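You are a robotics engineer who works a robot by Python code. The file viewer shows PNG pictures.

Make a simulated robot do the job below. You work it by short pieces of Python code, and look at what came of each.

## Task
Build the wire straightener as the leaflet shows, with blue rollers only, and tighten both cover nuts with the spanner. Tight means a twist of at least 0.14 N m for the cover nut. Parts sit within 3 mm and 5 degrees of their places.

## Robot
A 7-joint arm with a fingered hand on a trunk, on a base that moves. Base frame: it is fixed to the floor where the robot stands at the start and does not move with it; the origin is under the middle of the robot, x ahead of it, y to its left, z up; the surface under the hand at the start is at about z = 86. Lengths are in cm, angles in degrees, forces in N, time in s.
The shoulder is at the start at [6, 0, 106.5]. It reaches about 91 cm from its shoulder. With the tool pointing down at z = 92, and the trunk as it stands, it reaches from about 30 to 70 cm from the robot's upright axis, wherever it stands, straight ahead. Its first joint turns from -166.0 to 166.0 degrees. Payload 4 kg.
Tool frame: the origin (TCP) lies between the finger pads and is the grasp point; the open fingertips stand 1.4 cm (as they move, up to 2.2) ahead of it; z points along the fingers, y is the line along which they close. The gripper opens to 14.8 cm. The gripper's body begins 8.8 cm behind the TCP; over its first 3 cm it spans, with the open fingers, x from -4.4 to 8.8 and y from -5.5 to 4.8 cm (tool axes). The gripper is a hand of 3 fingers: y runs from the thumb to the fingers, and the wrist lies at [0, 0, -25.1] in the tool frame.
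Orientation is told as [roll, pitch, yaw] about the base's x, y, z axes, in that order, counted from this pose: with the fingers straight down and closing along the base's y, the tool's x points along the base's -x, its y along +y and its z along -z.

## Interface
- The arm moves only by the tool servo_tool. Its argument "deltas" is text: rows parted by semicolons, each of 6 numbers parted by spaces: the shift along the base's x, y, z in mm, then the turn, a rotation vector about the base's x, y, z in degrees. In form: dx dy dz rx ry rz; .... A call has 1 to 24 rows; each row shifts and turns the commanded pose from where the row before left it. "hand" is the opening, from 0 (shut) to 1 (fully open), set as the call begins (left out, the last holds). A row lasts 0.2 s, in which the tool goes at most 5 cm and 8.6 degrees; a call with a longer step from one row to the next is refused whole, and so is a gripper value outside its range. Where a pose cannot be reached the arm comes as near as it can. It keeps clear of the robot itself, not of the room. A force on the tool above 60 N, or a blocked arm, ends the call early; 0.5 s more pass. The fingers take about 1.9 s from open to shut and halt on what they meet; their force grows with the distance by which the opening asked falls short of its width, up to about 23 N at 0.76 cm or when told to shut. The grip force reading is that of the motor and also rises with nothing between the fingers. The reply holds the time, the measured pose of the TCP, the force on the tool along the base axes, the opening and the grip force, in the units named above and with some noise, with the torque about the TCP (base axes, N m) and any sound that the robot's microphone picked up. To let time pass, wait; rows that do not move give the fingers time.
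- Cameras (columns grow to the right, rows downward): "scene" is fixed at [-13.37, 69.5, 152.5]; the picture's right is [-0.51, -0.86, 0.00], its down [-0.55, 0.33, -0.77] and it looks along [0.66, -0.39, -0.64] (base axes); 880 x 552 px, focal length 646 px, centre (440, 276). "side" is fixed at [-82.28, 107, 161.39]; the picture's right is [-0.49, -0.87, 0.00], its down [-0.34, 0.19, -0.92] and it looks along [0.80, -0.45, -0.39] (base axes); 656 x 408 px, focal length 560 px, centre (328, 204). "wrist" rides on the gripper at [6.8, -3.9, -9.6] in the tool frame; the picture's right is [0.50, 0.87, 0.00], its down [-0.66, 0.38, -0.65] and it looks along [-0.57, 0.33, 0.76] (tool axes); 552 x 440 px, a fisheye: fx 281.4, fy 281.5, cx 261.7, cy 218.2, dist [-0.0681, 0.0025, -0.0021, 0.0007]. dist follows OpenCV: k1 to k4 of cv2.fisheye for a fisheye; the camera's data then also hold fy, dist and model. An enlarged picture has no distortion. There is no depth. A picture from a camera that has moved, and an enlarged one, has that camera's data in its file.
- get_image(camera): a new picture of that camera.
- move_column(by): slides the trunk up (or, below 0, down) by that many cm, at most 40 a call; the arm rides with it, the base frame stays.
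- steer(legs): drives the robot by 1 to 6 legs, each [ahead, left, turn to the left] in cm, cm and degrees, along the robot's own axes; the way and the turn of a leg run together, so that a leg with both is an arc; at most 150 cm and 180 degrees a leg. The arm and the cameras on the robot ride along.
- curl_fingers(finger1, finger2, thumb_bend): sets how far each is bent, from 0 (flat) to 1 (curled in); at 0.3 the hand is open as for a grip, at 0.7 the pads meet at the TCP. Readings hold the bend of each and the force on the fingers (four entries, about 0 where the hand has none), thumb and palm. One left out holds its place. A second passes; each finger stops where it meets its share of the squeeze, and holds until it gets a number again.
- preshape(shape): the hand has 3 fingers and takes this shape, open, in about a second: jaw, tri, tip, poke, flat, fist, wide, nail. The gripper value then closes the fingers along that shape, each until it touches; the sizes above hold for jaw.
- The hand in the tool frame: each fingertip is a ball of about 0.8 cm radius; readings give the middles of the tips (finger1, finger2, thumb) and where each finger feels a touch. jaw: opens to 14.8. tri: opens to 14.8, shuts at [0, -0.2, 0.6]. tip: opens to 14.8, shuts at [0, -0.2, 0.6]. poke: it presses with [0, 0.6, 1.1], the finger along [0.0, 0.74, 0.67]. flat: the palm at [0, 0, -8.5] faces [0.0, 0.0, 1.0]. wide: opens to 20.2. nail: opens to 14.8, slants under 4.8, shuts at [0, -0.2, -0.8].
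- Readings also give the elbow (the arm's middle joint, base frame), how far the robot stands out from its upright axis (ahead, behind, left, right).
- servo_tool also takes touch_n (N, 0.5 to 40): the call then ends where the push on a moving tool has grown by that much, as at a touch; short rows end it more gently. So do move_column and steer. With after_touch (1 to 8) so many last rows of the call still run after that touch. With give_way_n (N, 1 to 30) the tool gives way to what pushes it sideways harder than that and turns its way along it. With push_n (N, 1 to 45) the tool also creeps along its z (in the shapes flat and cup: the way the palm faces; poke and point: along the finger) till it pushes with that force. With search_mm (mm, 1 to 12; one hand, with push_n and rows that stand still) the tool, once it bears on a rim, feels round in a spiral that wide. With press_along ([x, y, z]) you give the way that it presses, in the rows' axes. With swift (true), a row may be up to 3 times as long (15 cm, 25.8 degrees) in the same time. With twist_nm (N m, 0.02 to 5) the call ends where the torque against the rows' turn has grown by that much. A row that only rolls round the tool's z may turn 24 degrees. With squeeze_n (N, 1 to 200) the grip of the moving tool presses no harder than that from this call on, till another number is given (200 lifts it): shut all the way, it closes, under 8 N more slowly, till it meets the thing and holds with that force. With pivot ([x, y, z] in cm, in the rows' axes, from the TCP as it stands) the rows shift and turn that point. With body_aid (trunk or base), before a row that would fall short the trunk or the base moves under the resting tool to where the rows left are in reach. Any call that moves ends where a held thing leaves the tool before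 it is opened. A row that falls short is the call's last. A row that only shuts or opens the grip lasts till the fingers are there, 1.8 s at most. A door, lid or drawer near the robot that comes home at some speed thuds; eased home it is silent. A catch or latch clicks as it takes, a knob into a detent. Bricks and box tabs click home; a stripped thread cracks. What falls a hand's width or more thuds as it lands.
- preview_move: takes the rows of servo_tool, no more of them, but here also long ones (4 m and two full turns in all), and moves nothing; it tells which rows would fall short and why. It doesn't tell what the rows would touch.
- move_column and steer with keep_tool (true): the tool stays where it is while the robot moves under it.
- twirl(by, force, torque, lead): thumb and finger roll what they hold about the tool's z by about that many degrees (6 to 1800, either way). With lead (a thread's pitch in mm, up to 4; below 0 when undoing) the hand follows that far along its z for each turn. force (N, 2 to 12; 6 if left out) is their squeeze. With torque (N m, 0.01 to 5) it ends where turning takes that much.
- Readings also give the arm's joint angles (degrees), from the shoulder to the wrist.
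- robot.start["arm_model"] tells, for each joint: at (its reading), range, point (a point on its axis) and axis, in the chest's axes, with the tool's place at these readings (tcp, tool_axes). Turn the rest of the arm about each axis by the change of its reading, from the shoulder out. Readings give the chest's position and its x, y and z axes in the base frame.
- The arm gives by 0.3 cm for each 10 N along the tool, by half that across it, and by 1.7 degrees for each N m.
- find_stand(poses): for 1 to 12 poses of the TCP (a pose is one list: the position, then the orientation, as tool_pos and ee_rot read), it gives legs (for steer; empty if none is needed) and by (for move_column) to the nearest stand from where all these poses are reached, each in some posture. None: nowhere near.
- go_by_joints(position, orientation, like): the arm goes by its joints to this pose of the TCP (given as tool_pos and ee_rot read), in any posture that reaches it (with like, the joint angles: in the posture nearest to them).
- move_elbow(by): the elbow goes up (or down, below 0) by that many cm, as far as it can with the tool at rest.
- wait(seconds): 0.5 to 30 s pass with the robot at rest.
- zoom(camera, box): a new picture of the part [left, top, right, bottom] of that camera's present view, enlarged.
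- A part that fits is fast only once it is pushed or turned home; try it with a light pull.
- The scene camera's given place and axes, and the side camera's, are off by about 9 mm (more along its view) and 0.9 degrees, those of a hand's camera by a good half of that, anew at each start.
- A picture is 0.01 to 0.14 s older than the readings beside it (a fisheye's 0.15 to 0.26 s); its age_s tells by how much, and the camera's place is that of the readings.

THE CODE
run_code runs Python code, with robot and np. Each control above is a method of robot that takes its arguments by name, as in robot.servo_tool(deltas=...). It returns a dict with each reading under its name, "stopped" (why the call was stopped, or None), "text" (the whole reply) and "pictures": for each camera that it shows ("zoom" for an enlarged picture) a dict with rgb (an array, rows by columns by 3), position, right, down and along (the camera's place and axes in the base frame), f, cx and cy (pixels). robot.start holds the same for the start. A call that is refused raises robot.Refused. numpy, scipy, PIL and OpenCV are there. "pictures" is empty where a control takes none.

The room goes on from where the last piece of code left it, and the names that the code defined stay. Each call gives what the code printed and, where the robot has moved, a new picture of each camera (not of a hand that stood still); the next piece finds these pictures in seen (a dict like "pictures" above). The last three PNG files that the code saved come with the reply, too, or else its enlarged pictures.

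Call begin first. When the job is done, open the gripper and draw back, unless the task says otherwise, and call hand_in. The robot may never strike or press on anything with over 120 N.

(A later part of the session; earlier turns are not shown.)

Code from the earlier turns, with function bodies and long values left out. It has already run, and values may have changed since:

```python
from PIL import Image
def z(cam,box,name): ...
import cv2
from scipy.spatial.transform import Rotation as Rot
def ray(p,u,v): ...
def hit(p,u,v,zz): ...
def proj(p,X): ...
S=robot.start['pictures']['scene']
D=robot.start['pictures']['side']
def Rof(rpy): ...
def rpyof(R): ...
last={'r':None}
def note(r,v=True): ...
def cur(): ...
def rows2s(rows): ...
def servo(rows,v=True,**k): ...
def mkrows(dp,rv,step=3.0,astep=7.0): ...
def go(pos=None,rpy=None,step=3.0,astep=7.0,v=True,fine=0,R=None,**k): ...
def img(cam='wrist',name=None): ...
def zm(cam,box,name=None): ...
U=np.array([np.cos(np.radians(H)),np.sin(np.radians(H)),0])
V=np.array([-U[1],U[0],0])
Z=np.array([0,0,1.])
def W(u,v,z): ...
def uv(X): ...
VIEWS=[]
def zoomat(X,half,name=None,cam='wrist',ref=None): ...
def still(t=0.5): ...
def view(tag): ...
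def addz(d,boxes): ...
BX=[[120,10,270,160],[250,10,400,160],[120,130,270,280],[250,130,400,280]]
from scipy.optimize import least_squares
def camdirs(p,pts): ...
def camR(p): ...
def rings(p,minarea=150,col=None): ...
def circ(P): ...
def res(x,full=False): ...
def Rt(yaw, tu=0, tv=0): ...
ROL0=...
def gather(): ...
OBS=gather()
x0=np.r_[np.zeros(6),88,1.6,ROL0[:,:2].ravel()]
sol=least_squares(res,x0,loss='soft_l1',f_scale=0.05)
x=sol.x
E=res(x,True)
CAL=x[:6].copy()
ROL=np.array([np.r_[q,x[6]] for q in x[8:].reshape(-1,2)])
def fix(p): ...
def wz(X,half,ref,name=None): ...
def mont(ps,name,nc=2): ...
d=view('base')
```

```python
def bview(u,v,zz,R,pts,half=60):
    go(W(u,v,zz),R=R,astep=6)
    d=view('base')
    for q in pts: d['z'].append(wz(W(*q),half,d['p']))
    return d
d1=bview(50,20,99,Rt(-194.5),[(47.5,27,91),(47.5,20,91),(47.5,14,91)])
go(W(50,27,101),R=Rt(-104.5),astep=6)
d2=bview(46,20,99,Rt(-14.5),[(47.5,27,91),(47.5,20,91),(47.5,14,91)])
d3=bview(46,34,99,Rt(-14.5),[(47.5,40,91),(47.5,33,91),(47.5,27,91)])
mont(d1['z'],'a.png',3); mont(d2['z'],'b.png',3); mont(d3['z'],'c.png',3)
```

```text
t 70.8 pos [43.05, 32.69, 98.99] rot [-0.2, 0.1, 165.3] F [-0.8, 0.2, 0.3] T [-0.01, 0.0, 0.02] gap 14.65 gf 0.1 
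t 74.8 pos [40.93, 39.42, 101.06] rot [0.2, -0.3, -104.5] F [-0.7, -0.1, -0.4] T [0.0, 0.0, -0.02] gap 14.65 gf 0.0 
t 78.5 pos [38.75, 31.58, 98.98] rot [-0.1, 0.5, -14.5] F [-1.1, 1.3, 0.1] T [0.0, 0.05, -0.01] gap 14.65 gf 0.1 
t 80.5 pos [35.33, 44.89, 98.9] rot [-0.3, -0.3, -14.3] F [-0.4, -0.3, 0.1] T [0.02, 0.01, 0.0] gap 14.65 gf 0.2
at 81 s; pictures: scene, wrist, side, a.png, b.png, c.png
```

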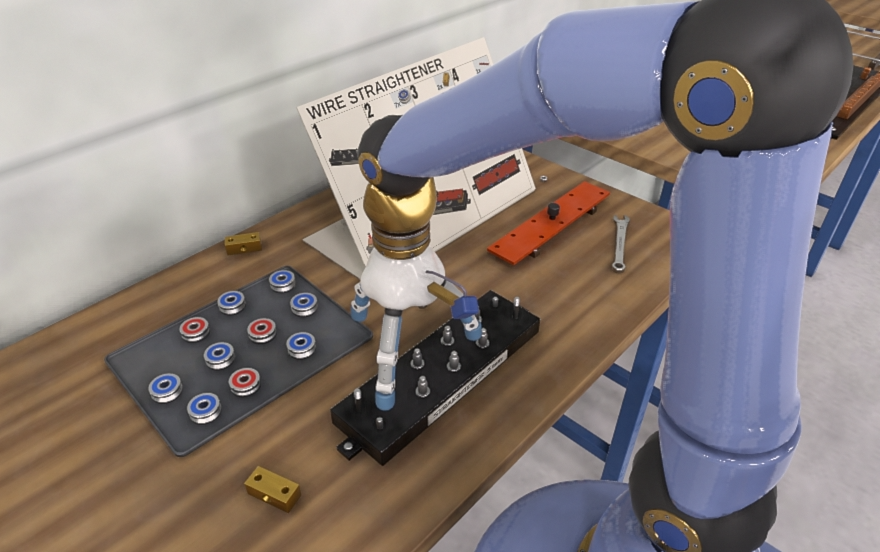

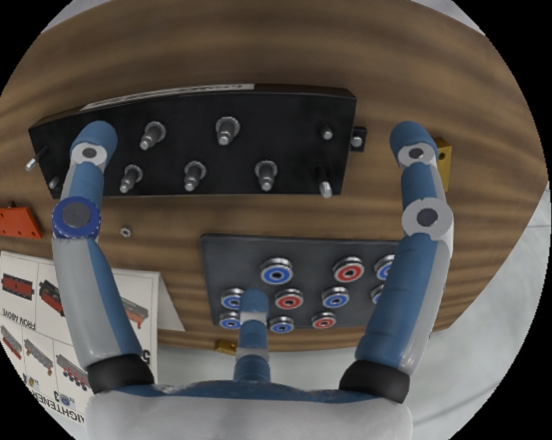

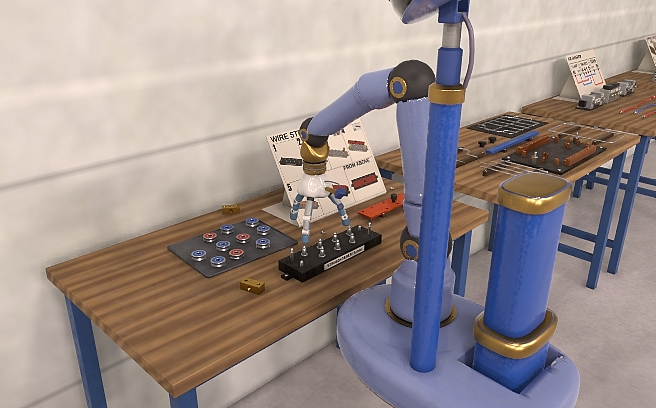

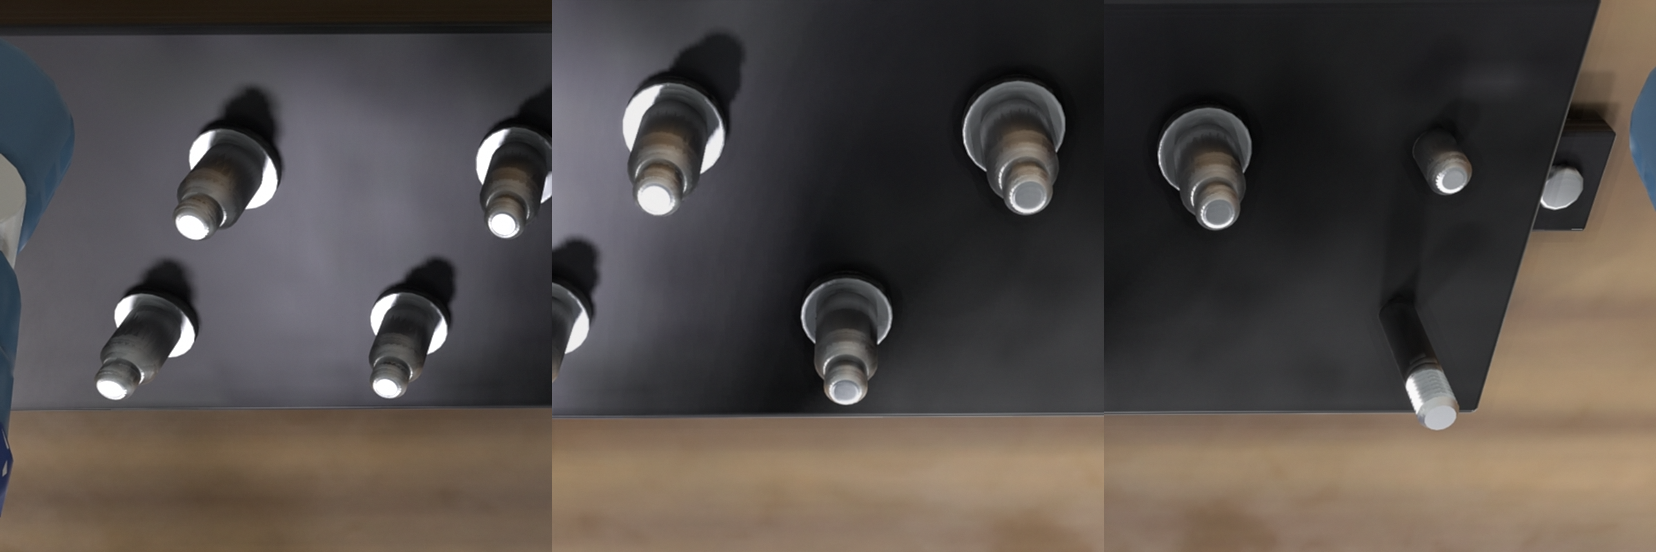

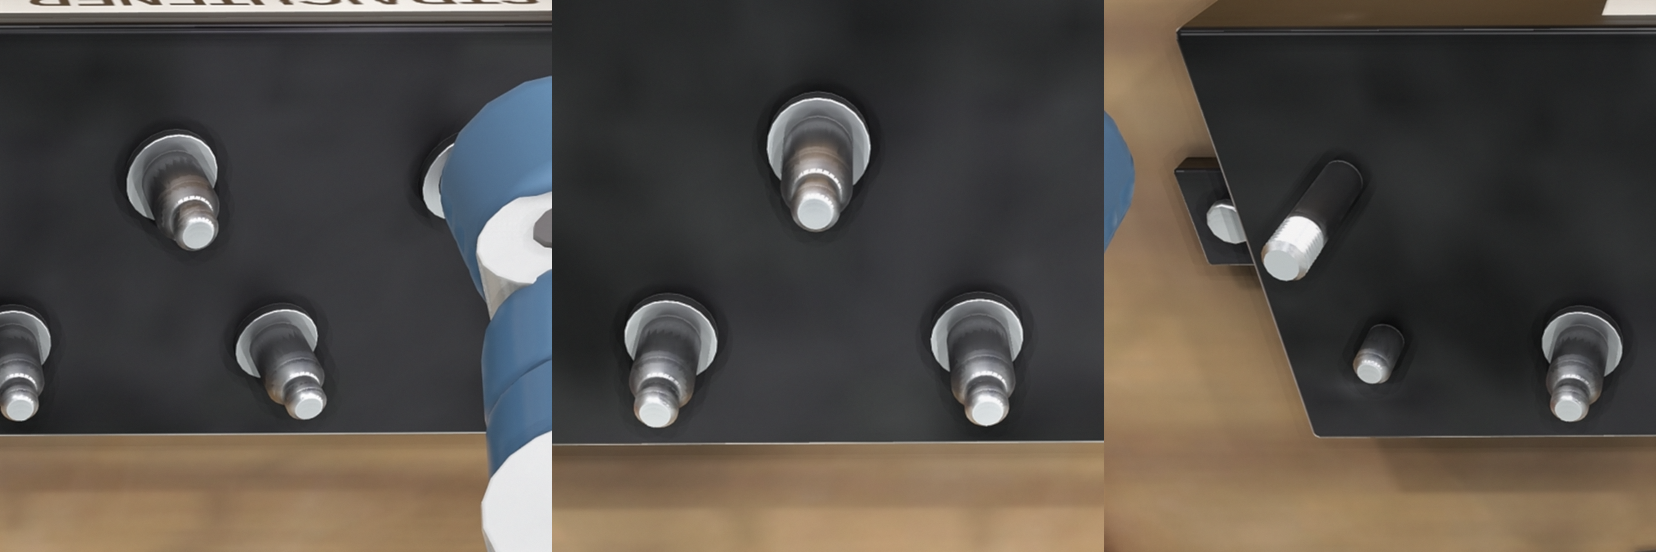

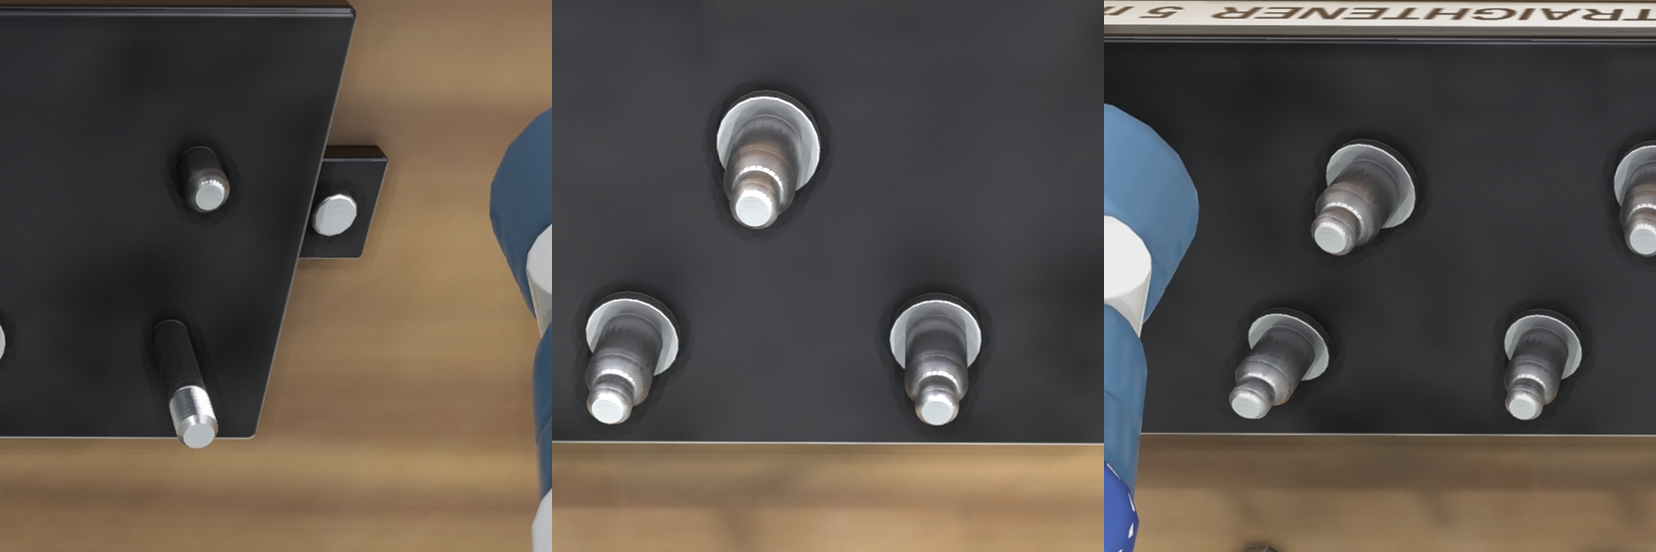

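```python
d0=[d for d in VIEWS if d['tag']=='base'][0]
def tri(obs,v=False):
    A=np.zeros((3,3)); b=np.zeros(3); L=[]
    for p,(u_,v_) in obs:
        dd=ray(p,u_,v_); M=np.eye(3)-np.outer(dd,dd); A+=M; b+=M@p['position']; L.append((M,p['position']))
    X=np.linalg.solve(A,b)
    return X,[round(float(np.linalg.norm(M@(X-o))),3) for M,o in L]
PO={}
def ob(d,i,**k):
    for n,q in k.items(): PO.setdefault(n,[]).append((d['z'][i],q))
ob(d0,0,SL=(305,277),DL=(355,364),B1=(518,254),cBL=(214,83),cFL=(299,414)); ob(d0,1,B1=(181,232),B2=(489,233),F1=(325,393)); ob(d0,2,B2=(107,256),F2=(194,386)); ob(d0,3,B4=(238,281),DR=(326,266),SR=(306,377),cBR=(409,185),cFR=(266,375))
ob(d1,0,B2=(191,227),B3=(503,224),F1=(113,388),F2=(387,387)); ob(d1,1,B3=(103,200),B4=(476,195),F3=(294,391)); ob(d1,2,B4=(113,213),DR=(347,179),SR=(335,417),cFR=(372,410))
ob(d2,0,F2=(198,233),B2=(308,407),B3=(19,407)); ob(d2,1,F3=(263,211),B4=(103,411),B3=(435,409)); ob(d2,2,SR=(179,264),DR=(266,371),B4=(465,408),cFR=(75,34),cBR=(211,435))
ob(d3,0,DL=(209,197),SL=(198,434),cFL=(354,14),cBL=(255,436)); ob(d3,1,F1=(201,208),B2=(56,408),B1=(385,409)); ob(d3,2,F2=(227,237),B3=(144,405),B2=(420,406))
PIN={}
for n in sorted(PO):
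    X,e=tri(PO[n]); PIN[n]=X; print(n,uv(X),e)
```

```text
B1 [49.42  34.845 91.561] [0.037, 0.035, 0.072]
B2 [49.487 28.822 91.551] [0.048, 0.021, 0.069, 0.048, 0.053, 0.037]
B3 [49.561 22.804 91.491] [0.034, 0.027, 0.021, 0.004, 0.047]
B4 [49.615 16.774 91.474] [0.025, 0.023, 0.004, 0.006, 0.012]
DL [45.568 39.282 90.304] [0.042, 0.042]
DR [49.588 12.248 90.108] [0.028, 0.023, 0.013]
F1 [45.567 31.786 91.529] [0.071, 0.065, 0.052]
F2 [45.614 25.784 91.53 ] [0.027, 0.044, 0.022, 0.047]
F3 [45.672 19.755 91.506] [0.009, 0.009]
SL [49.371 39.316 92.541] [0.048, 0.048]
SR [45.747 12.245 92.48 ] [0.046, 0.045, 0.021]
cBL [52.109 41.725 88.838] [0.028, 0.028]
cBR [52.342  9.904 88.795] [0.015, 0.015]
cFL [42.766 41.65  88.86 ] [0.03, 0.03]
cFR [43.002  9.796 88.789] [0.066, 0.069, 0.094]
at 81 s; pictures: none, as the robot has not moved
```

```python
MOD=dict(B1=(1.95,9),B2=(1.95,3),B3=(1.95,-3),B4=(1.95,-9),F1=(-1.95,6),F2=(-1.95,0),F3=(-1.95,-6),SL=(1.9,13.5),DL=(-1.9,13.5),SR=(-1.9,-13.5),DR=(1.9,-13.5))
def rig(x,q): a=np.radians(x[2]); return np.array([x[0]+np.cos(a)*q[0]-np.sin(a)*q[1],x[1]+np.sin(a)*q[0]+np.cos(a)*q[1]])
s=least_squares(lambda x:np.concatenate([rig(x,MOD[n])-PIN[n][:2] for n in MOD]),[39,37,16]); BP=s.x; print(BP,s.fun.reshape(-1,2))
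go(W(50,38,104),R=Rt(-14.5))
TIPS={}; ims=[]
for sh in ('tri','tip','nail','jaw'):
    note(robot.preshape(shape=sh),False)
    for h in (0.6,0.45,0.35,0.27,0.2,0.13,0.07,0.0):
        r=servo([[0]*6],hand=h,v=False); r=still(0.5)
        TIPS[sh,h]=np.array(r['fingertips']); print(sh,h,r['finger_gap'],r['fingertips'],r['gripper_force'])
        if h in (0.27,0.07): ims.append(img()['rgb'])
mont(ims,'a.png',4)
```

```text
[38.948 37.561 15.963] [[ 0.037 -0.035]
 [ 0.013 -0.017]
 [-0.016 -0.007]
 [-0.029  0.021]
 [ 0.007 -0.015]
 [ 0.009 -0.012]
 [-0.009  0.014]
 [-0.007 -0.017]
 [-0.004 -0.014]
 [ 0.023  0.034]
 [-0.024  0.049]]
t 82.1 pos [38.08, 50.21, 104.03] rot [-0.1, 0.3, -14.3] F [1.0, -0.1, -0.4] T [-0.03, 0.0, -0.01] gap 14.65 gf 0.1 
tri 0.6 8.92 [[4.54, 2.52, 0.63], [-4.52, 2.62, 0.62], [-0.07, -5.24, 0.61]] 0.0
tri 0.45 6.67 [[3.63, 2.14, 0.59], [-3.49, 2.15, 0.53], [-0.06, -4.02, 0.65]] 0.1
tri 0.35 5.03 [[2.88, 1.67, 0.6], [-2.91, 1.67, 0.59], [-0.02, -3.43, 0.6]] 0.0
tri 0.27 3.95 [[2.34, 1.38, 0.62], [-2.34, 1.4, 0.63], [0.04, -2.76, 0.57]] 0.0
tri 0.2 2.99 [[1.98, 1.12, 0.57], [-2.02, 1.13, 0.51], [-0.01, -2.28, 0.64]] 0.1
tri 0.13 1.81 [[1.6, 0.92, 0.57], [-1.55, 0.86, 0.56], [-0.02, -1.81, 0.54]] 0.0
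tri 0.07 1.13 [[1.08, 0.54, 0.63], [-1.11, 0.58, 0.52], [0.0, -1.3, 0.61]] 0.1
tri 0.0 0.0 [[0.49, 0.43, 0.55], [-0.5, 0.32, 0.58], [-0.04, -0.54, 0.5]] 23.0
tip 0.6 8.91 [[4.51, 2.56, 0.65], [-4.51, 2.61, 0.58], [-0.02, -5.37, 0.61]] 0.1
tip 0.45 6.63 [[3.64, 2.05, 0.62], [-3.65, 2.04, 0.62], [-0.08, -4.14, 0.56]] 0.1
tip 0.35 5.17 [[3.0, 1.67, 0.59], [-2.89, 1.74, 0.66], [0.06, -3.42, 0.63]] 0.0
tip 0.27 4.03 [[2.37, 1.42, 0.6], [-2.41, 1.42, 0.63], [0.03, -2.82, 0.61]] 0.0
tip 0.2 3.04 [[2.0, 1.11, 0.65], [-1.96, 1.07, 0.66], [0.03, -2.28, 0.61]] 0.2
tip 0.13 1.92 [[1.58, 0.94, 0.58], [-1.53, 0.93, 0.53], [0.08, -1.72, 0.53]] 0.1
tip 0.07 1.03 [[1.06, 0.58, 0.55], [-1.09, 0.63, 0.59], [0.05, -1.32, 0.54]] 0.0
tip 0.0 0.01 [[0.56, 0.23, 0.55], [-0.44, 0.26, 0.61], [0.04, -0.52, 0.44]] 22.5
nail 0.6 8.89 [[4.49, 2.68, 0.58], [-4.49, 2.66, 0.61], [0.06, -5.19, 0.61]] 0.1
nail 0.45 6.63 [[3.5, 2.12, 0.21], [-3.46, 1.97, 0.24], [0.04, -4.03, 0.27]] 0.0
nail 0.35 5.17 [[2.94, 1.72, -0.61], [-2.91, 1.71, -0.57], [0.0, -3.37, -0.55]] 0.0
nail 0.27 3.96 [[2.37, 1.38, -0.77], [-2.39, 1.4, -0.8], [-0.11, -2.81, -0.83]] 0.1
nail 0.2 2.91 [[1.91, 1.11, -0.79], [-1.93, 1.08, -0.79], [0.01, -2.36, -0.8]] 0.1
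nail 0.13 1.86 [[1.43, 0.88, -0.77], [-1.62, 0.87, -0.84], [0.02, -1.75, -0.78]] 0.1
nail 0.07 1.09 [[1.1, 0.65, -0.75], [-1.1, 0.74, -0.8], [0.0, -1.25, -0.82]] 0.1
nail 0.0 0.0 [[0.61, 0.4, -0.9], [-0.52, 0.36, -0.93], [0.01, -0.63, -0.95]] 23.0
jaw 0.6 8.91 [[4.47, 2.69, 0.63], [-4.47, 2.59, 0.66], [0.04, -5.27, 0.59]] 0.1
jaw 0.45 6.65 [[3.59, 1.94, 0.6], [-3.47, 1.96, 0.62], [0.07, -4.15, 0.59]] 0.0
jaw 0.35 5.21 [[2.92, 1.6, 0.6], [-2.9, 1.69, 0.64], [-0.01, -3.49, 0.61]] 0.0
jaw 0.27 3.82 [[2.37, 1.36, 0.63], [-2.37, 1.33, 0.62], [-0.01, -2.79, 0.65]] 0.0
jaw 0.2 3.02 [[1.88, 1.1, 0.54], [-1.94, 1.12, 0.46], [-0.06, -2.29, 0.53]] 0.0
jaw 0.13 1.93 [[1.56, 0.85, 0.67], [-1.48, 0.85, 0.59], [-0.02, -1.66, 0.58]] 0.0
jaw 0.07 0.98 [[1.13, 0.6, 0.59], [-1.19, 0.7, 0.65], [-0.06, -1.32, 0.59]] 0.0
jaw 0.0 0.01 [[0.58, 0.26, 0.52], [-0.66, 0.27, 0.67], [-0.01, -0.52, 0.4]] 23.0
at 140 s; pictures: scene, wrist, side
```

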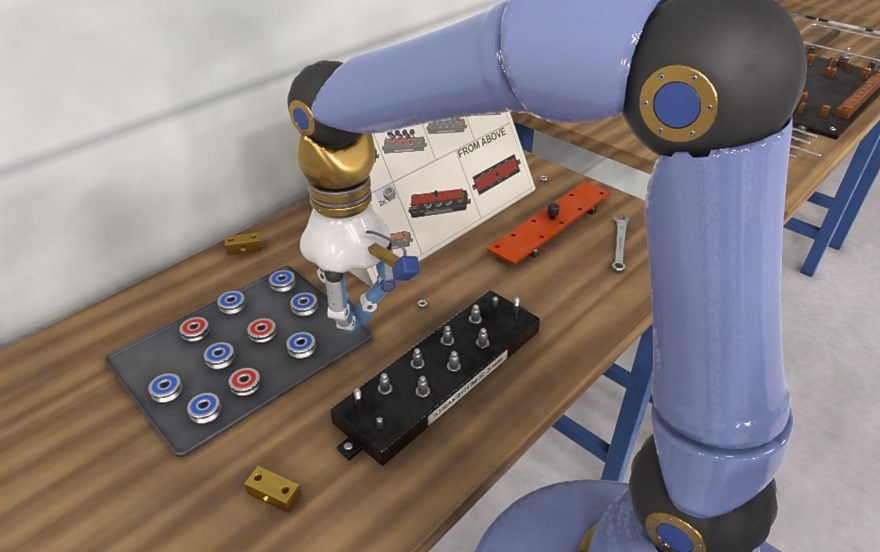

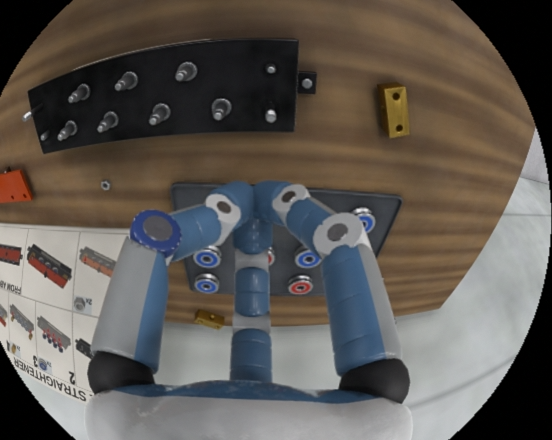

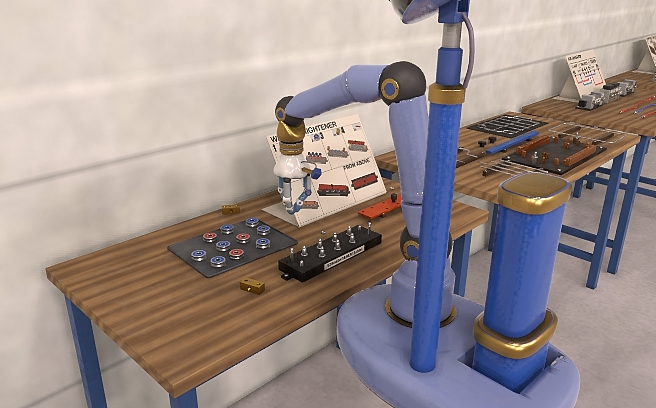

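```python
mont([ims[0],ims[1],ims[4],ims[5]],'a.png',2)
servo([[0]*6],hand=0.27); still(0.5)
ps=[]
c=proj(S,np.array(last['r']['tool_pos']))
ps.append(zm('scene',[c[0]-60,c[1]-80,c[0]+60,c[1]+30]))
c=proj(D,np.array(last['r']['tool_pos']))
ps.append(zm('side',[c[0]-40,c[1]-50,c[0]+40,c[1]+20]))
mont(ps,'b.png',2)
def ortho(p,zz,cu,cv,half,n=600):
    # plan view at height zz: up = +U, left = +V
    g=(np.arange(n)+0.5)/n*2*half-half
    X=W(cu,cv,zz)[None,None,:]-g[:,None,None]*U-g[None,:,None]*V
    uvp=projv(p,X.reshape(-1,3)).reshape(n,n,2).astype(np.float32)-0.5
    return cv2.remap(p['rgb'],uvp[...,0],uvp[...,1],cv2.INTER_CUBIC)
def projv(p,X):
    c=(np.atleast_2d(X)-p['position'])@np.c_[p['right'],p['down'],p['along']]
    if p.get('model')=='fisheye':
        r=np.maximum(np.hypot(c[:,0],c[:,1]),1e-9); th=np.arctan2(r,c[:,2]); k=p['dist']
        td=th*(1+k[0]*th**2+k[1]*th**4+k[2]*th**6+k[3]*th**8)
        return np.c_[p['cx']+p['f']*td*c[:,0]/r,p['cy']+p['fy']*td*c[:,1]/r]
    return np.c_[p['cx']+p['f']*c[:,0]/c[:,2],p['cy']+p['f']*c[:,1]/c[:,2]]
def circle3(c,r,n=60,R=None):
    t=np.linspace(0,2*np.pi,n); P=np.c_[r*np.cos(t),r*np.sin(t),0*t]
    return np.asarray(c)+(P if R is None else P@R.T)
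def draw(p,curves,col=(0,255,0),im=None):
    im=p['rgb'].copy() if im is None else im
    for C in curves:
        q=projv(p,np.asarray(C))-0.5
        cv2.polylines(im,[np.round(q*16).astype(np.int32)],False,col,1,cv2.LINE_AA,4)
    return im
p=fix(VIEWS[4]['z'][2]); c=ROL[9]
im=draw(p,[circle3(c,2.0),circle3(c,0.625),circle3(c-1.6*Z,2.0)])
c=ROL[3]
im=draw(p,[circle3(c,2.0),circle3(c,0.625),circle3(c-1.6*Z,2.0)],im=im)
Image.fromarray(cv2.resize(im,None,fx=2,fy=2,interpolation=cv2.INTER_CUBIC)).save('c.png')
```

```text
t 140.9 pos [38.09, 50.19, 103.99] rot [0.0, 0.3, -14.3] F [-0.21, 0.22, -0.06] T [0.0, 0.05, -0.04] gap 3.87 gf 0.0
at 141 s; pictures: scene, wrist, side, a.png, b.png, c.png
```

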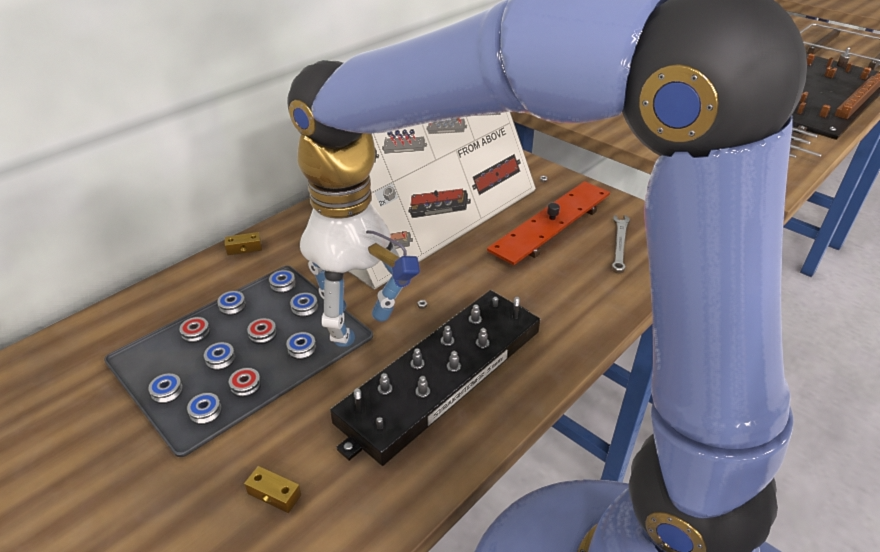

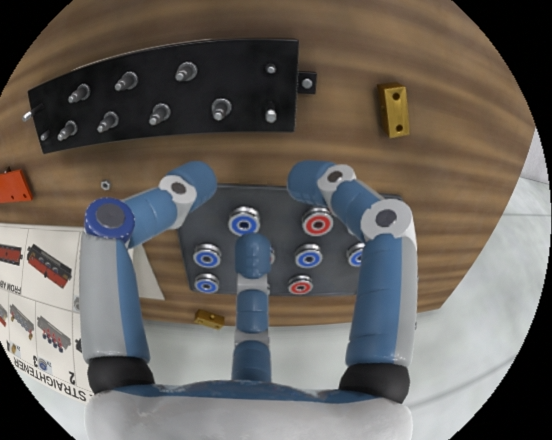

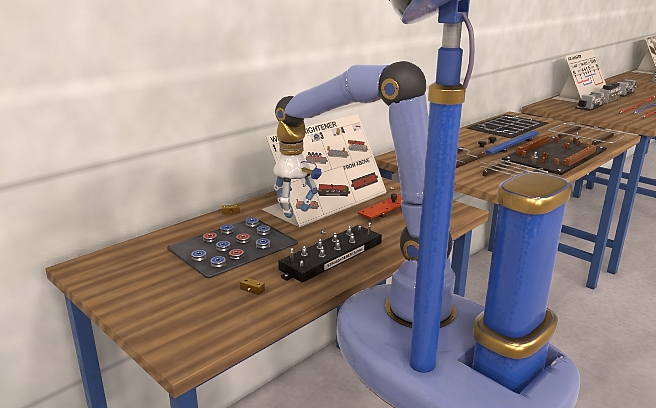

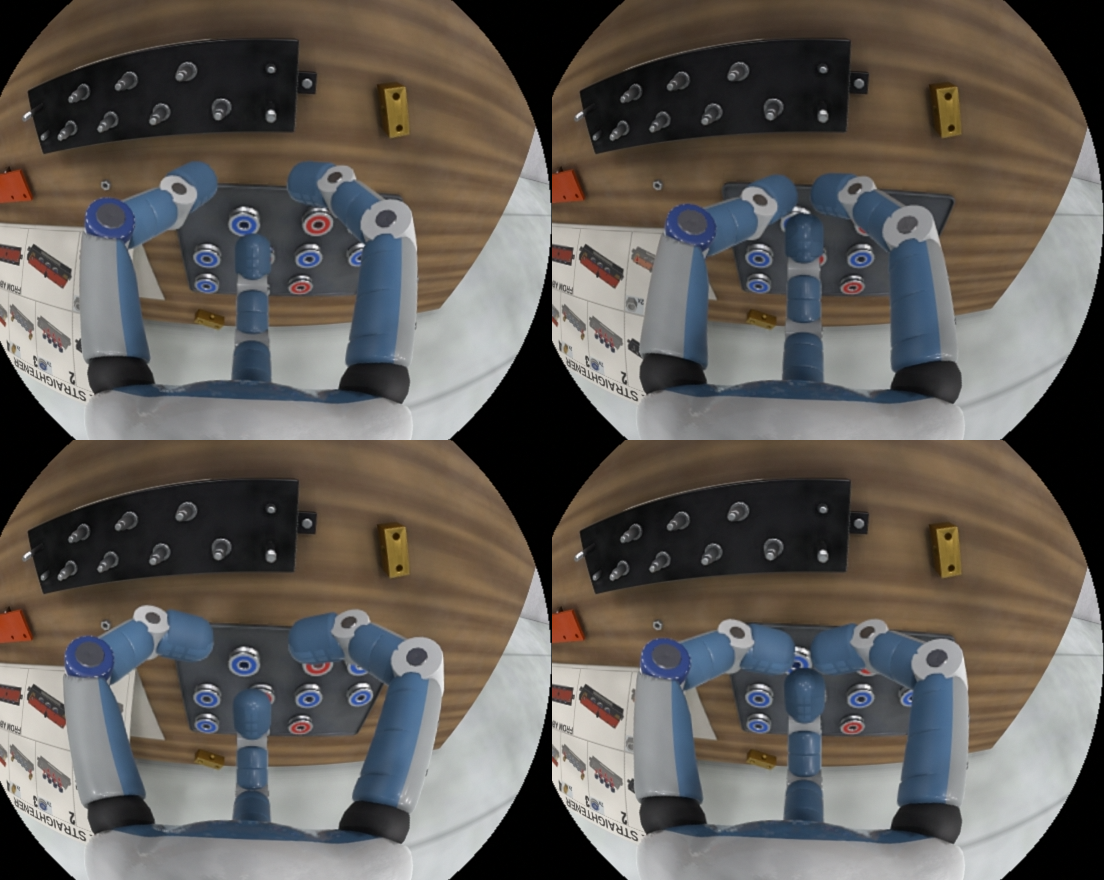

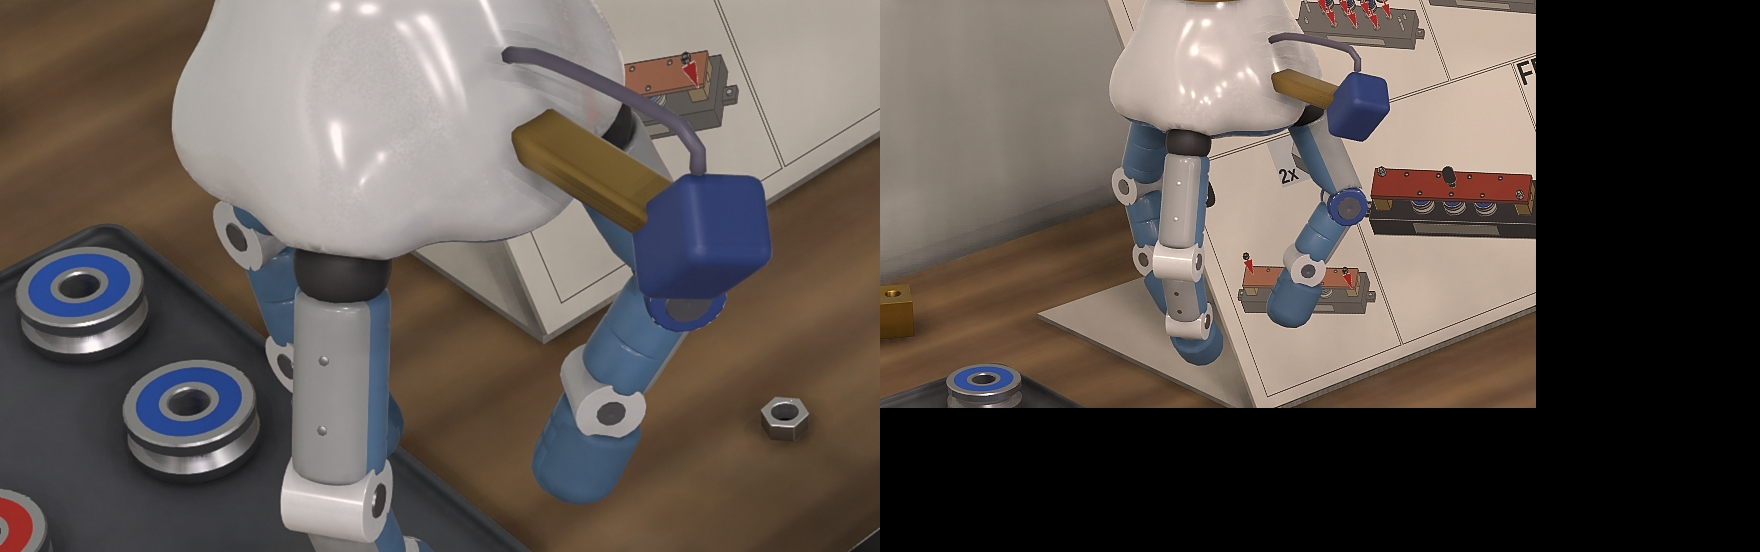

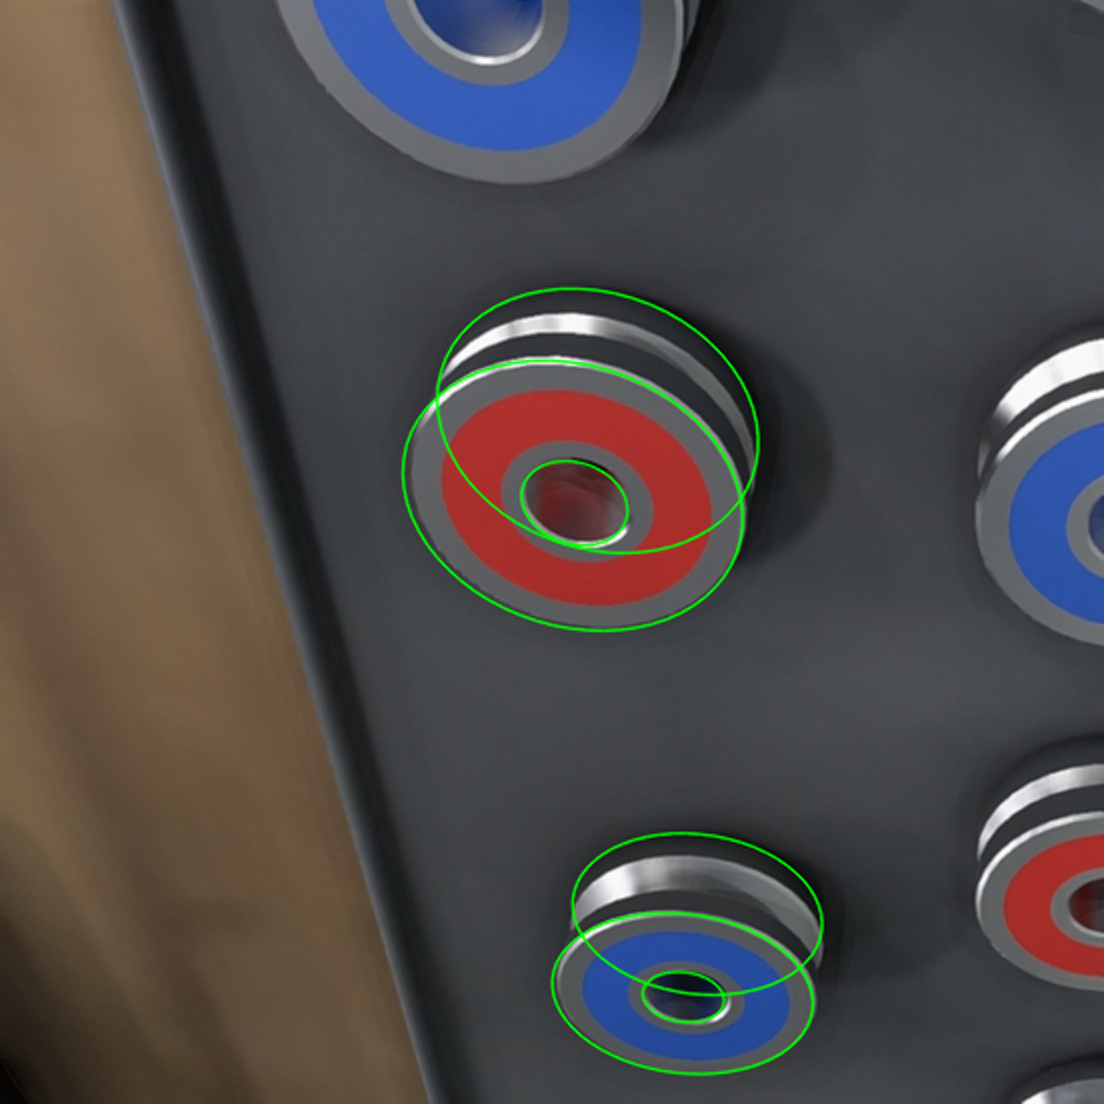

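```python
note(robot.preshape(shape='tri'),False)
servo([[0]*6],hand=0.35,v=False)
go(W(57,48,89),R=Rt(-14.5),fine=2)
r=servo([[0,0,-1.5,0,0,0]]*16,touch_n=2); print(r['text'])
r=still(0.6); print(r['tool_pos'],r['mean force'],r['fingertips'])
servo([[0,0,15,0,0,0]]*4)
names='b1 b2 b3 b4 b5 b6 b7 r1 r2 r3'.split()
def clear(j,yaw,rr=3.5,gone=()):
    m=9
    for a in (-90,150,30):
        for r_ in (rr,rr+0.4):
            t=ROL[j][:2]+r_*np.array([np.cos(np.radians(yaw+a)),np.sin(np.radians(yaw+a))])
            for k in range(10):
                if k!=j and k not in gone: m=min(m,np.linalg.norm(t-ROL[k][:2])-3.0)
    return m
gone=[]
for j in (3,1,0,2,4,5,6):
    print(names[j],uv(ROL[j]),[(y,round(clear(j,y,gone=gone),1)) for y in range(-74,46,15)]); gone.append(j)
```

```text
t 147.3 pos [42.05, 61.43, 88.97] rot [0.1, 0.2, -14.4] F [-0.5, -0.4, 0.1] T [0.0, 0.01, 0.0] gap 5.08 gf 0.0 
t 149.5 pos [42.09, 61.43, 88.0] rot [0.1, 0.1, -14.3] F [0.5, -1.0, 0.6] T [-0.02, 0.01, -0.01] gap 5.11 gf 0.2 STOP:stopped in row 8: the force on the tool changed by as much as was asked; the commanded pose now lies on the row's line, as far along as the tool got
t: 149.5
tool_pos: [42.09, 61.43, 88.0]
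ee_rot: [0.1, 0.1, -14.3]
force: [0.5, -1.0, 0.6]
ft_torque: [-0.02, 0.01, -0.01]
finger_gap: 5.11
gripper_force: 0.2
shape: tri
bend: [0.56, 0.56, 0.56]
finger forces: [0.1, 0.5, 0.1, 0.0, 0.0, 0.0]
fingertips: [[2.97, 1.67, 0.58], [-2.91, 1.66, 0.65], [0.02, -3.39, 0.64]]
touch: [-, [-3.26, 1.94, 1.21], -]
joint angles: [-16.2, 33.8, 1.6, 99.0, -0.8, 47.3, -42.6]
elbow: [20.32, 47.14, 132.56]
joints allow a turn about the tool's z of: [260.0, -170.0]
trunk travel left (down, up): [-50.0, 9.0]
robot x, y, heading: [-4.18, 34.3, 15.0]
stands out: [58.8, 33.7, 33.9, 32.6]
chest position: [-4.12, 34.13, 106.46]
chest axes: [[0.966, 0.2587, 0.0], [-0.2587, 0.966, -0.0001], [0.0, 0.0001, 1.0]]
stopped in row 8: the force on the tool changed by as much as was asked; the commanded pose now lies on the row's line, as far along as the tool got
[42.09, 61.44, 88.01] [-0.43, -0.2, 0.68] [[2.97, 1.67, 0.58], [-2.91, 1.66, 0.65], [0.02, -3.39, 0.64]]
t 151.2 pos [42.1, 61.49, 94.24] rot [0.2, 0.1, -14.3] F [-0.5, 0.6, 0.0] T [0.05, 0.01, -0.01] gap 5.12 gf 0.0 
b4 [65.294 36.597 87.91 ] [(-74, np.float64(1.8)), (-59, np.float64(1.9)), (-44, np.float64(2.0)), (-29, np.float64(1.1)), (-14, np.float64(0.4)), (1, np.float64(-0.0)), (16, np.float64(0.2)), (31, np.float64(0.8))]
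b2 [65.196 52.176 87.91 ] [(-74, np.float64(0.4)), (-59, np.float64(1.4)), (-44, np.float64(2.0)), (-29, np.float64(1.0)), (-14, np.float64(0.3)), (1, np.float64(-0.5)), (16, np.float64(-0.8)), (31, np.float64(-0.4))]
b1 [71.962 53.924 87.91 ] [(-74, np.float64(2.2)), (-59, np.float64(3.1)), (-44, np.float64(3.8)), (-29, np.float64(3.0)), (-14, np.float64(2.2)), (1, np.float64(1.5)), (16, np.float64(1.3)), (31, np.float64(1.5))]
b3 [71.967 45.752 87.91 ] [(-74, np.float64(-0.1)), (-59, np.float64(0.3)), (-44, np.float64(1.1)), (-29, np.float64(0.5)), (-14, np.float64(0.3)), (1, np.float64(0.4)), (16, np.float64(0.1)), (31, np.float64(0.1))]
b5 [72.036 30.926 87.91 ] [(-74, np.float64(1.9)), (-59, np.float64(1.2)), (-44, np.float64(0.7)), (-29, np.float64(0.2)), (-14, np.float64(0.3)), (1, np.float64(0.9)), (16, np.float64(1.7)), (31, np.float64(2.7))]
b6 [79.028 29.855 87.91 ] [(-74, np.float64(2.1)), (-59, np.float64(1.7)), (-44, np.float64(1.8)), (-29, np.float64(2.3)), (-14, np.float64(3.1)), (1, np.float64(4.1)), (16, np.float64(3.8)), (31, np.float64(2.8))]
b7 [80.428 38.31  87.91 ] [(-74, np.float64(1.7)), (-59, np.float64(1.0)), (-44, np.float64(0.4)), (-29, np.float64(0.3)), (-14, np.float64(0.8)), (1, np.float64(1.6)), (16, np.float64(2.4)), (31, np.float64(1.9))]
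at 151 s; pictures: scene, wrist, side
```

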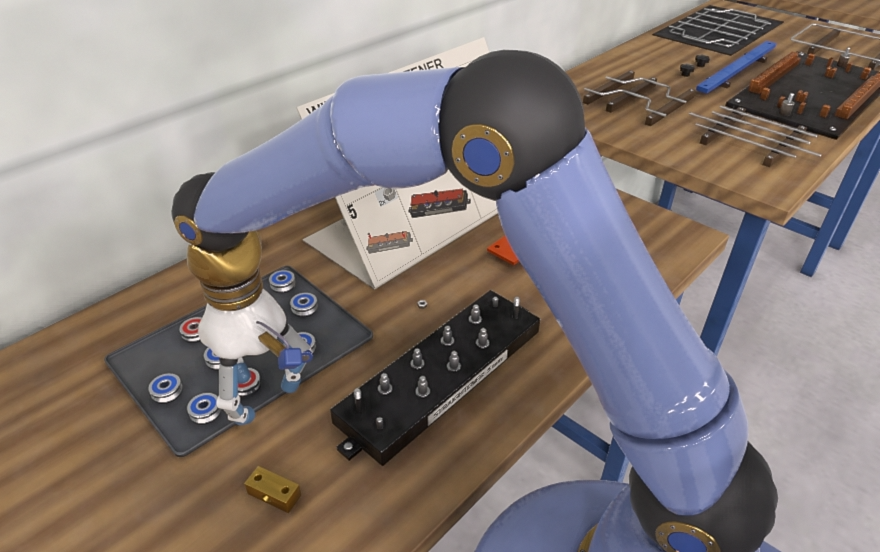

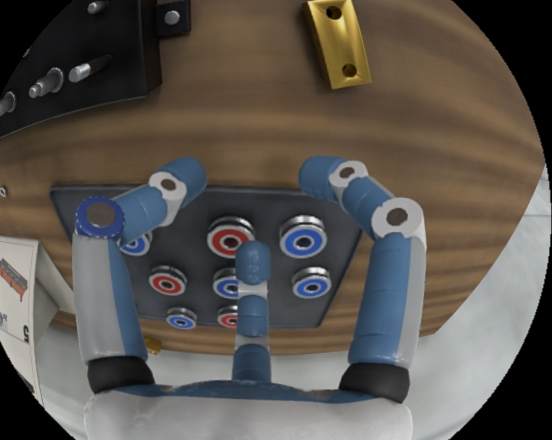

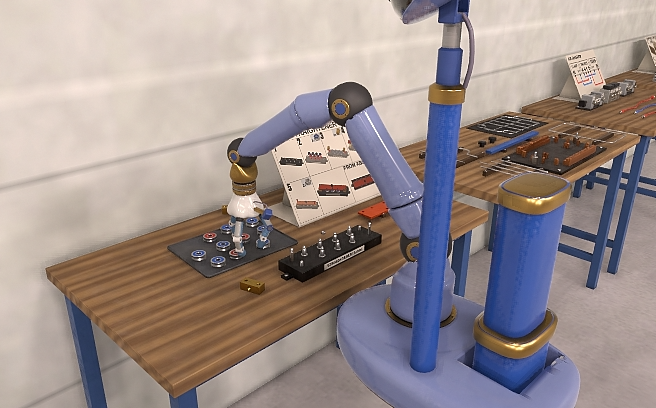

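```python
go(W(54,63,94),R=Rt(-14.5))
go(W(54,63,88.2),R=Rt(-14.5),fine=2)
r=servo([[0,0,-1,0,0,0]]*16,touch_n=2.5); print(r['text'])
r=still(0.6); print(r['tool_pos'],r['mean force'],r['fingertips'])
servo([[0,0,15,0,0,0]]*4)
```

```text
t 152.9 pos [35.19, 75.26, 93.8] rot [-0.2, 0.1, -14.4] F [0.2, -0.3, -0.4] T [-0.01, 0.0, 0.02] gap 5.12 gf 0.0 
t 155.0 pos [35.21, 75.15, 88.29] rot [0.1, -0.2, -14.8] F [0.2, 1.0, 0.2] T [0.02, -0.03, 0.0] gap 5.12 gf 0.0 
t 157.8 pos [35.09, 75.22, 87.64] rot [0.1, -0.3, -14.3] F [-0.3, -0.5, 0.7] T [-0.01, 0.01, -0.02] gap 5.1 gf 0.1 STOP:stopped in row 11: the force on the tool changed by as much as was asked; the commanded pose now lies on the row's line, as far along as the tool got
t: 157.8
tool_pos: [35.09, 75.22, 87.64]
ee_rot: [0.1, -0.3, -14.3]
force: [-0.3, -0.5, 0.7]
ft_torque: [-0.01, 0.01, -0.02]
finger_gap: 5.1
gripper_force: 0.1
shape: tri
bend: [0.56, 0.56, 0.56]
finger forces: [0.2, 0.7, 0.0, 0.0, 0.1, 0.0]
fingertips: [[2.97, 1.67, 0.58], [-2.94, 1.68, 0.59], [0.02, -3.39, 0.64]]
touch: [-, [-2.74, 1.71, 1.54], -]
joint angles: [-31.7, 39.6, 4.3, 89.4, -3.8, 50.9, -23.3]
elbow: [18.12, 53.85, 129.89]
joints allow a turn about the tool's z of: [240.0, -180.0]
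trunk travel left (down, up): [-50.0, 9.0]
robot x, y, heading: [-4.18, 34.3, 15.0]
stands out: [55.7, 33.7, 36.1, 32.6]
chest position: [-4.12, 34.13, 106.46]
chest axes: [[0.966, 0.2587, 0.0], [-0.2587, 0.966, -0.0001], [0.0, 0.0001, 1.0]]
stopped in row 11: the force on the tool changed by as much as was asked; the commanded pose now lies on the row's line, as far along as the tool got
[35.09, 75.22, 87.64] [0.42, -0.18, 0.49] [[2.97, 1.67, 0.58], [-2.94, 1.68, 0.59], [0.02, -3.39, 0.64]]
t 159.6 pos [35.03, 75.29, 93.38] rot [0.1, -0.2, -14.3] F [-0.8, 0.2, -0.3] T [0.04, 0.01, 0.02] gap 5.11 gf 0.1
at 160 s; pictures: scene, wrist, side
```

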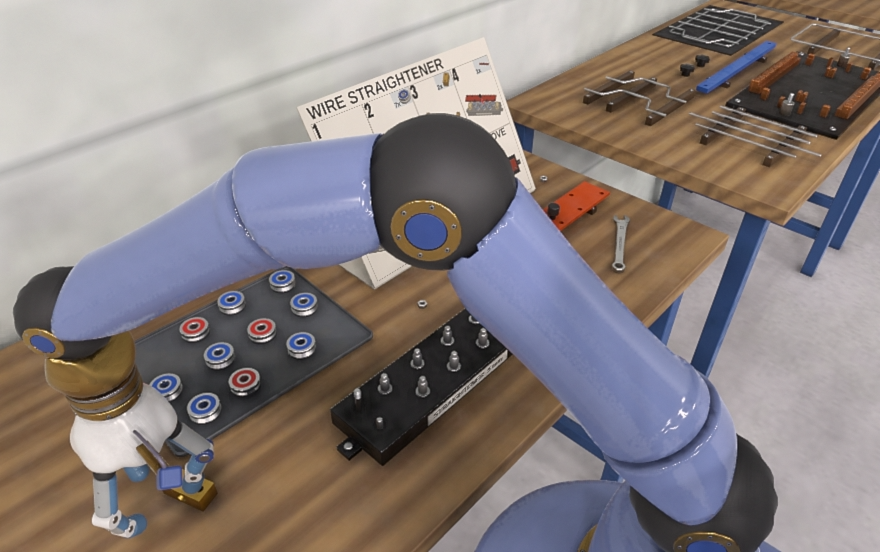

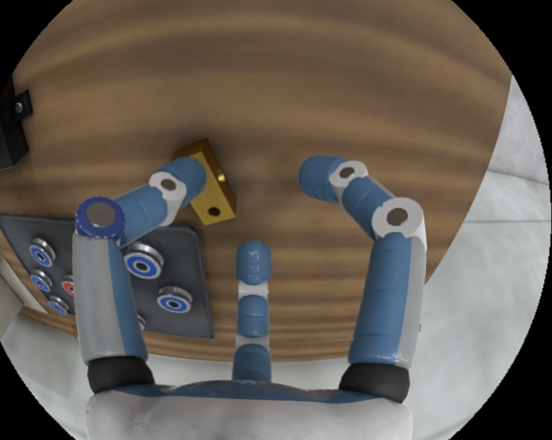

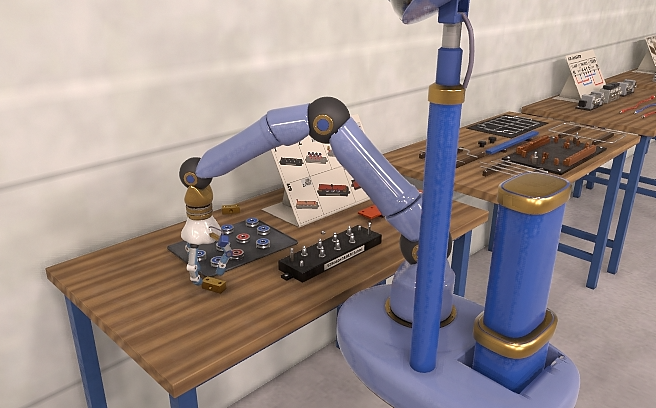

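```python
p=fix(seen['wrist']); print('now',[uv(hit(p,a,b,88.3)) for a,b in [(213,212),(190,160)]])
print('scene now',uv(hit(S,200,486,88.3)),'scene before',uv(hit(S,272,481,88.3)))
print('wrist before',[uv(hit(fix(d3['p']),a,b,88.3)) for a,b in [(441,155)]], [uv(hit(fix(dict(d0['p'])),a,b,88.3)) for a,b in [(63,137)]])
go(W(54,58,102),R=Rt(-14.5))
still(0.5)
zm('scene',[120,420,340,552],'a.png')
```

```text
now [array([57.946, 60.177, 88.3  ]), array([53.62 , 59.082, 88.3  ])]
scene now [53.169 59.774 88.3  ] scene before [47.882 53.834 88.3  ]
wrist before [array([47.039, 51.96 , 88.3  ])] [array([50.798, 53.264, 88.3  ])]
t 160.8 pos [36.62, 70.19, 102.05] rot [0.0, 0.4, -14.7] F [-0.8, -0.4, -1.0] T [0.0, -0.02, -0.03] gap 5.11 gf 0.0
at 161 s; pictures: scene, wrist, side, a.png
```

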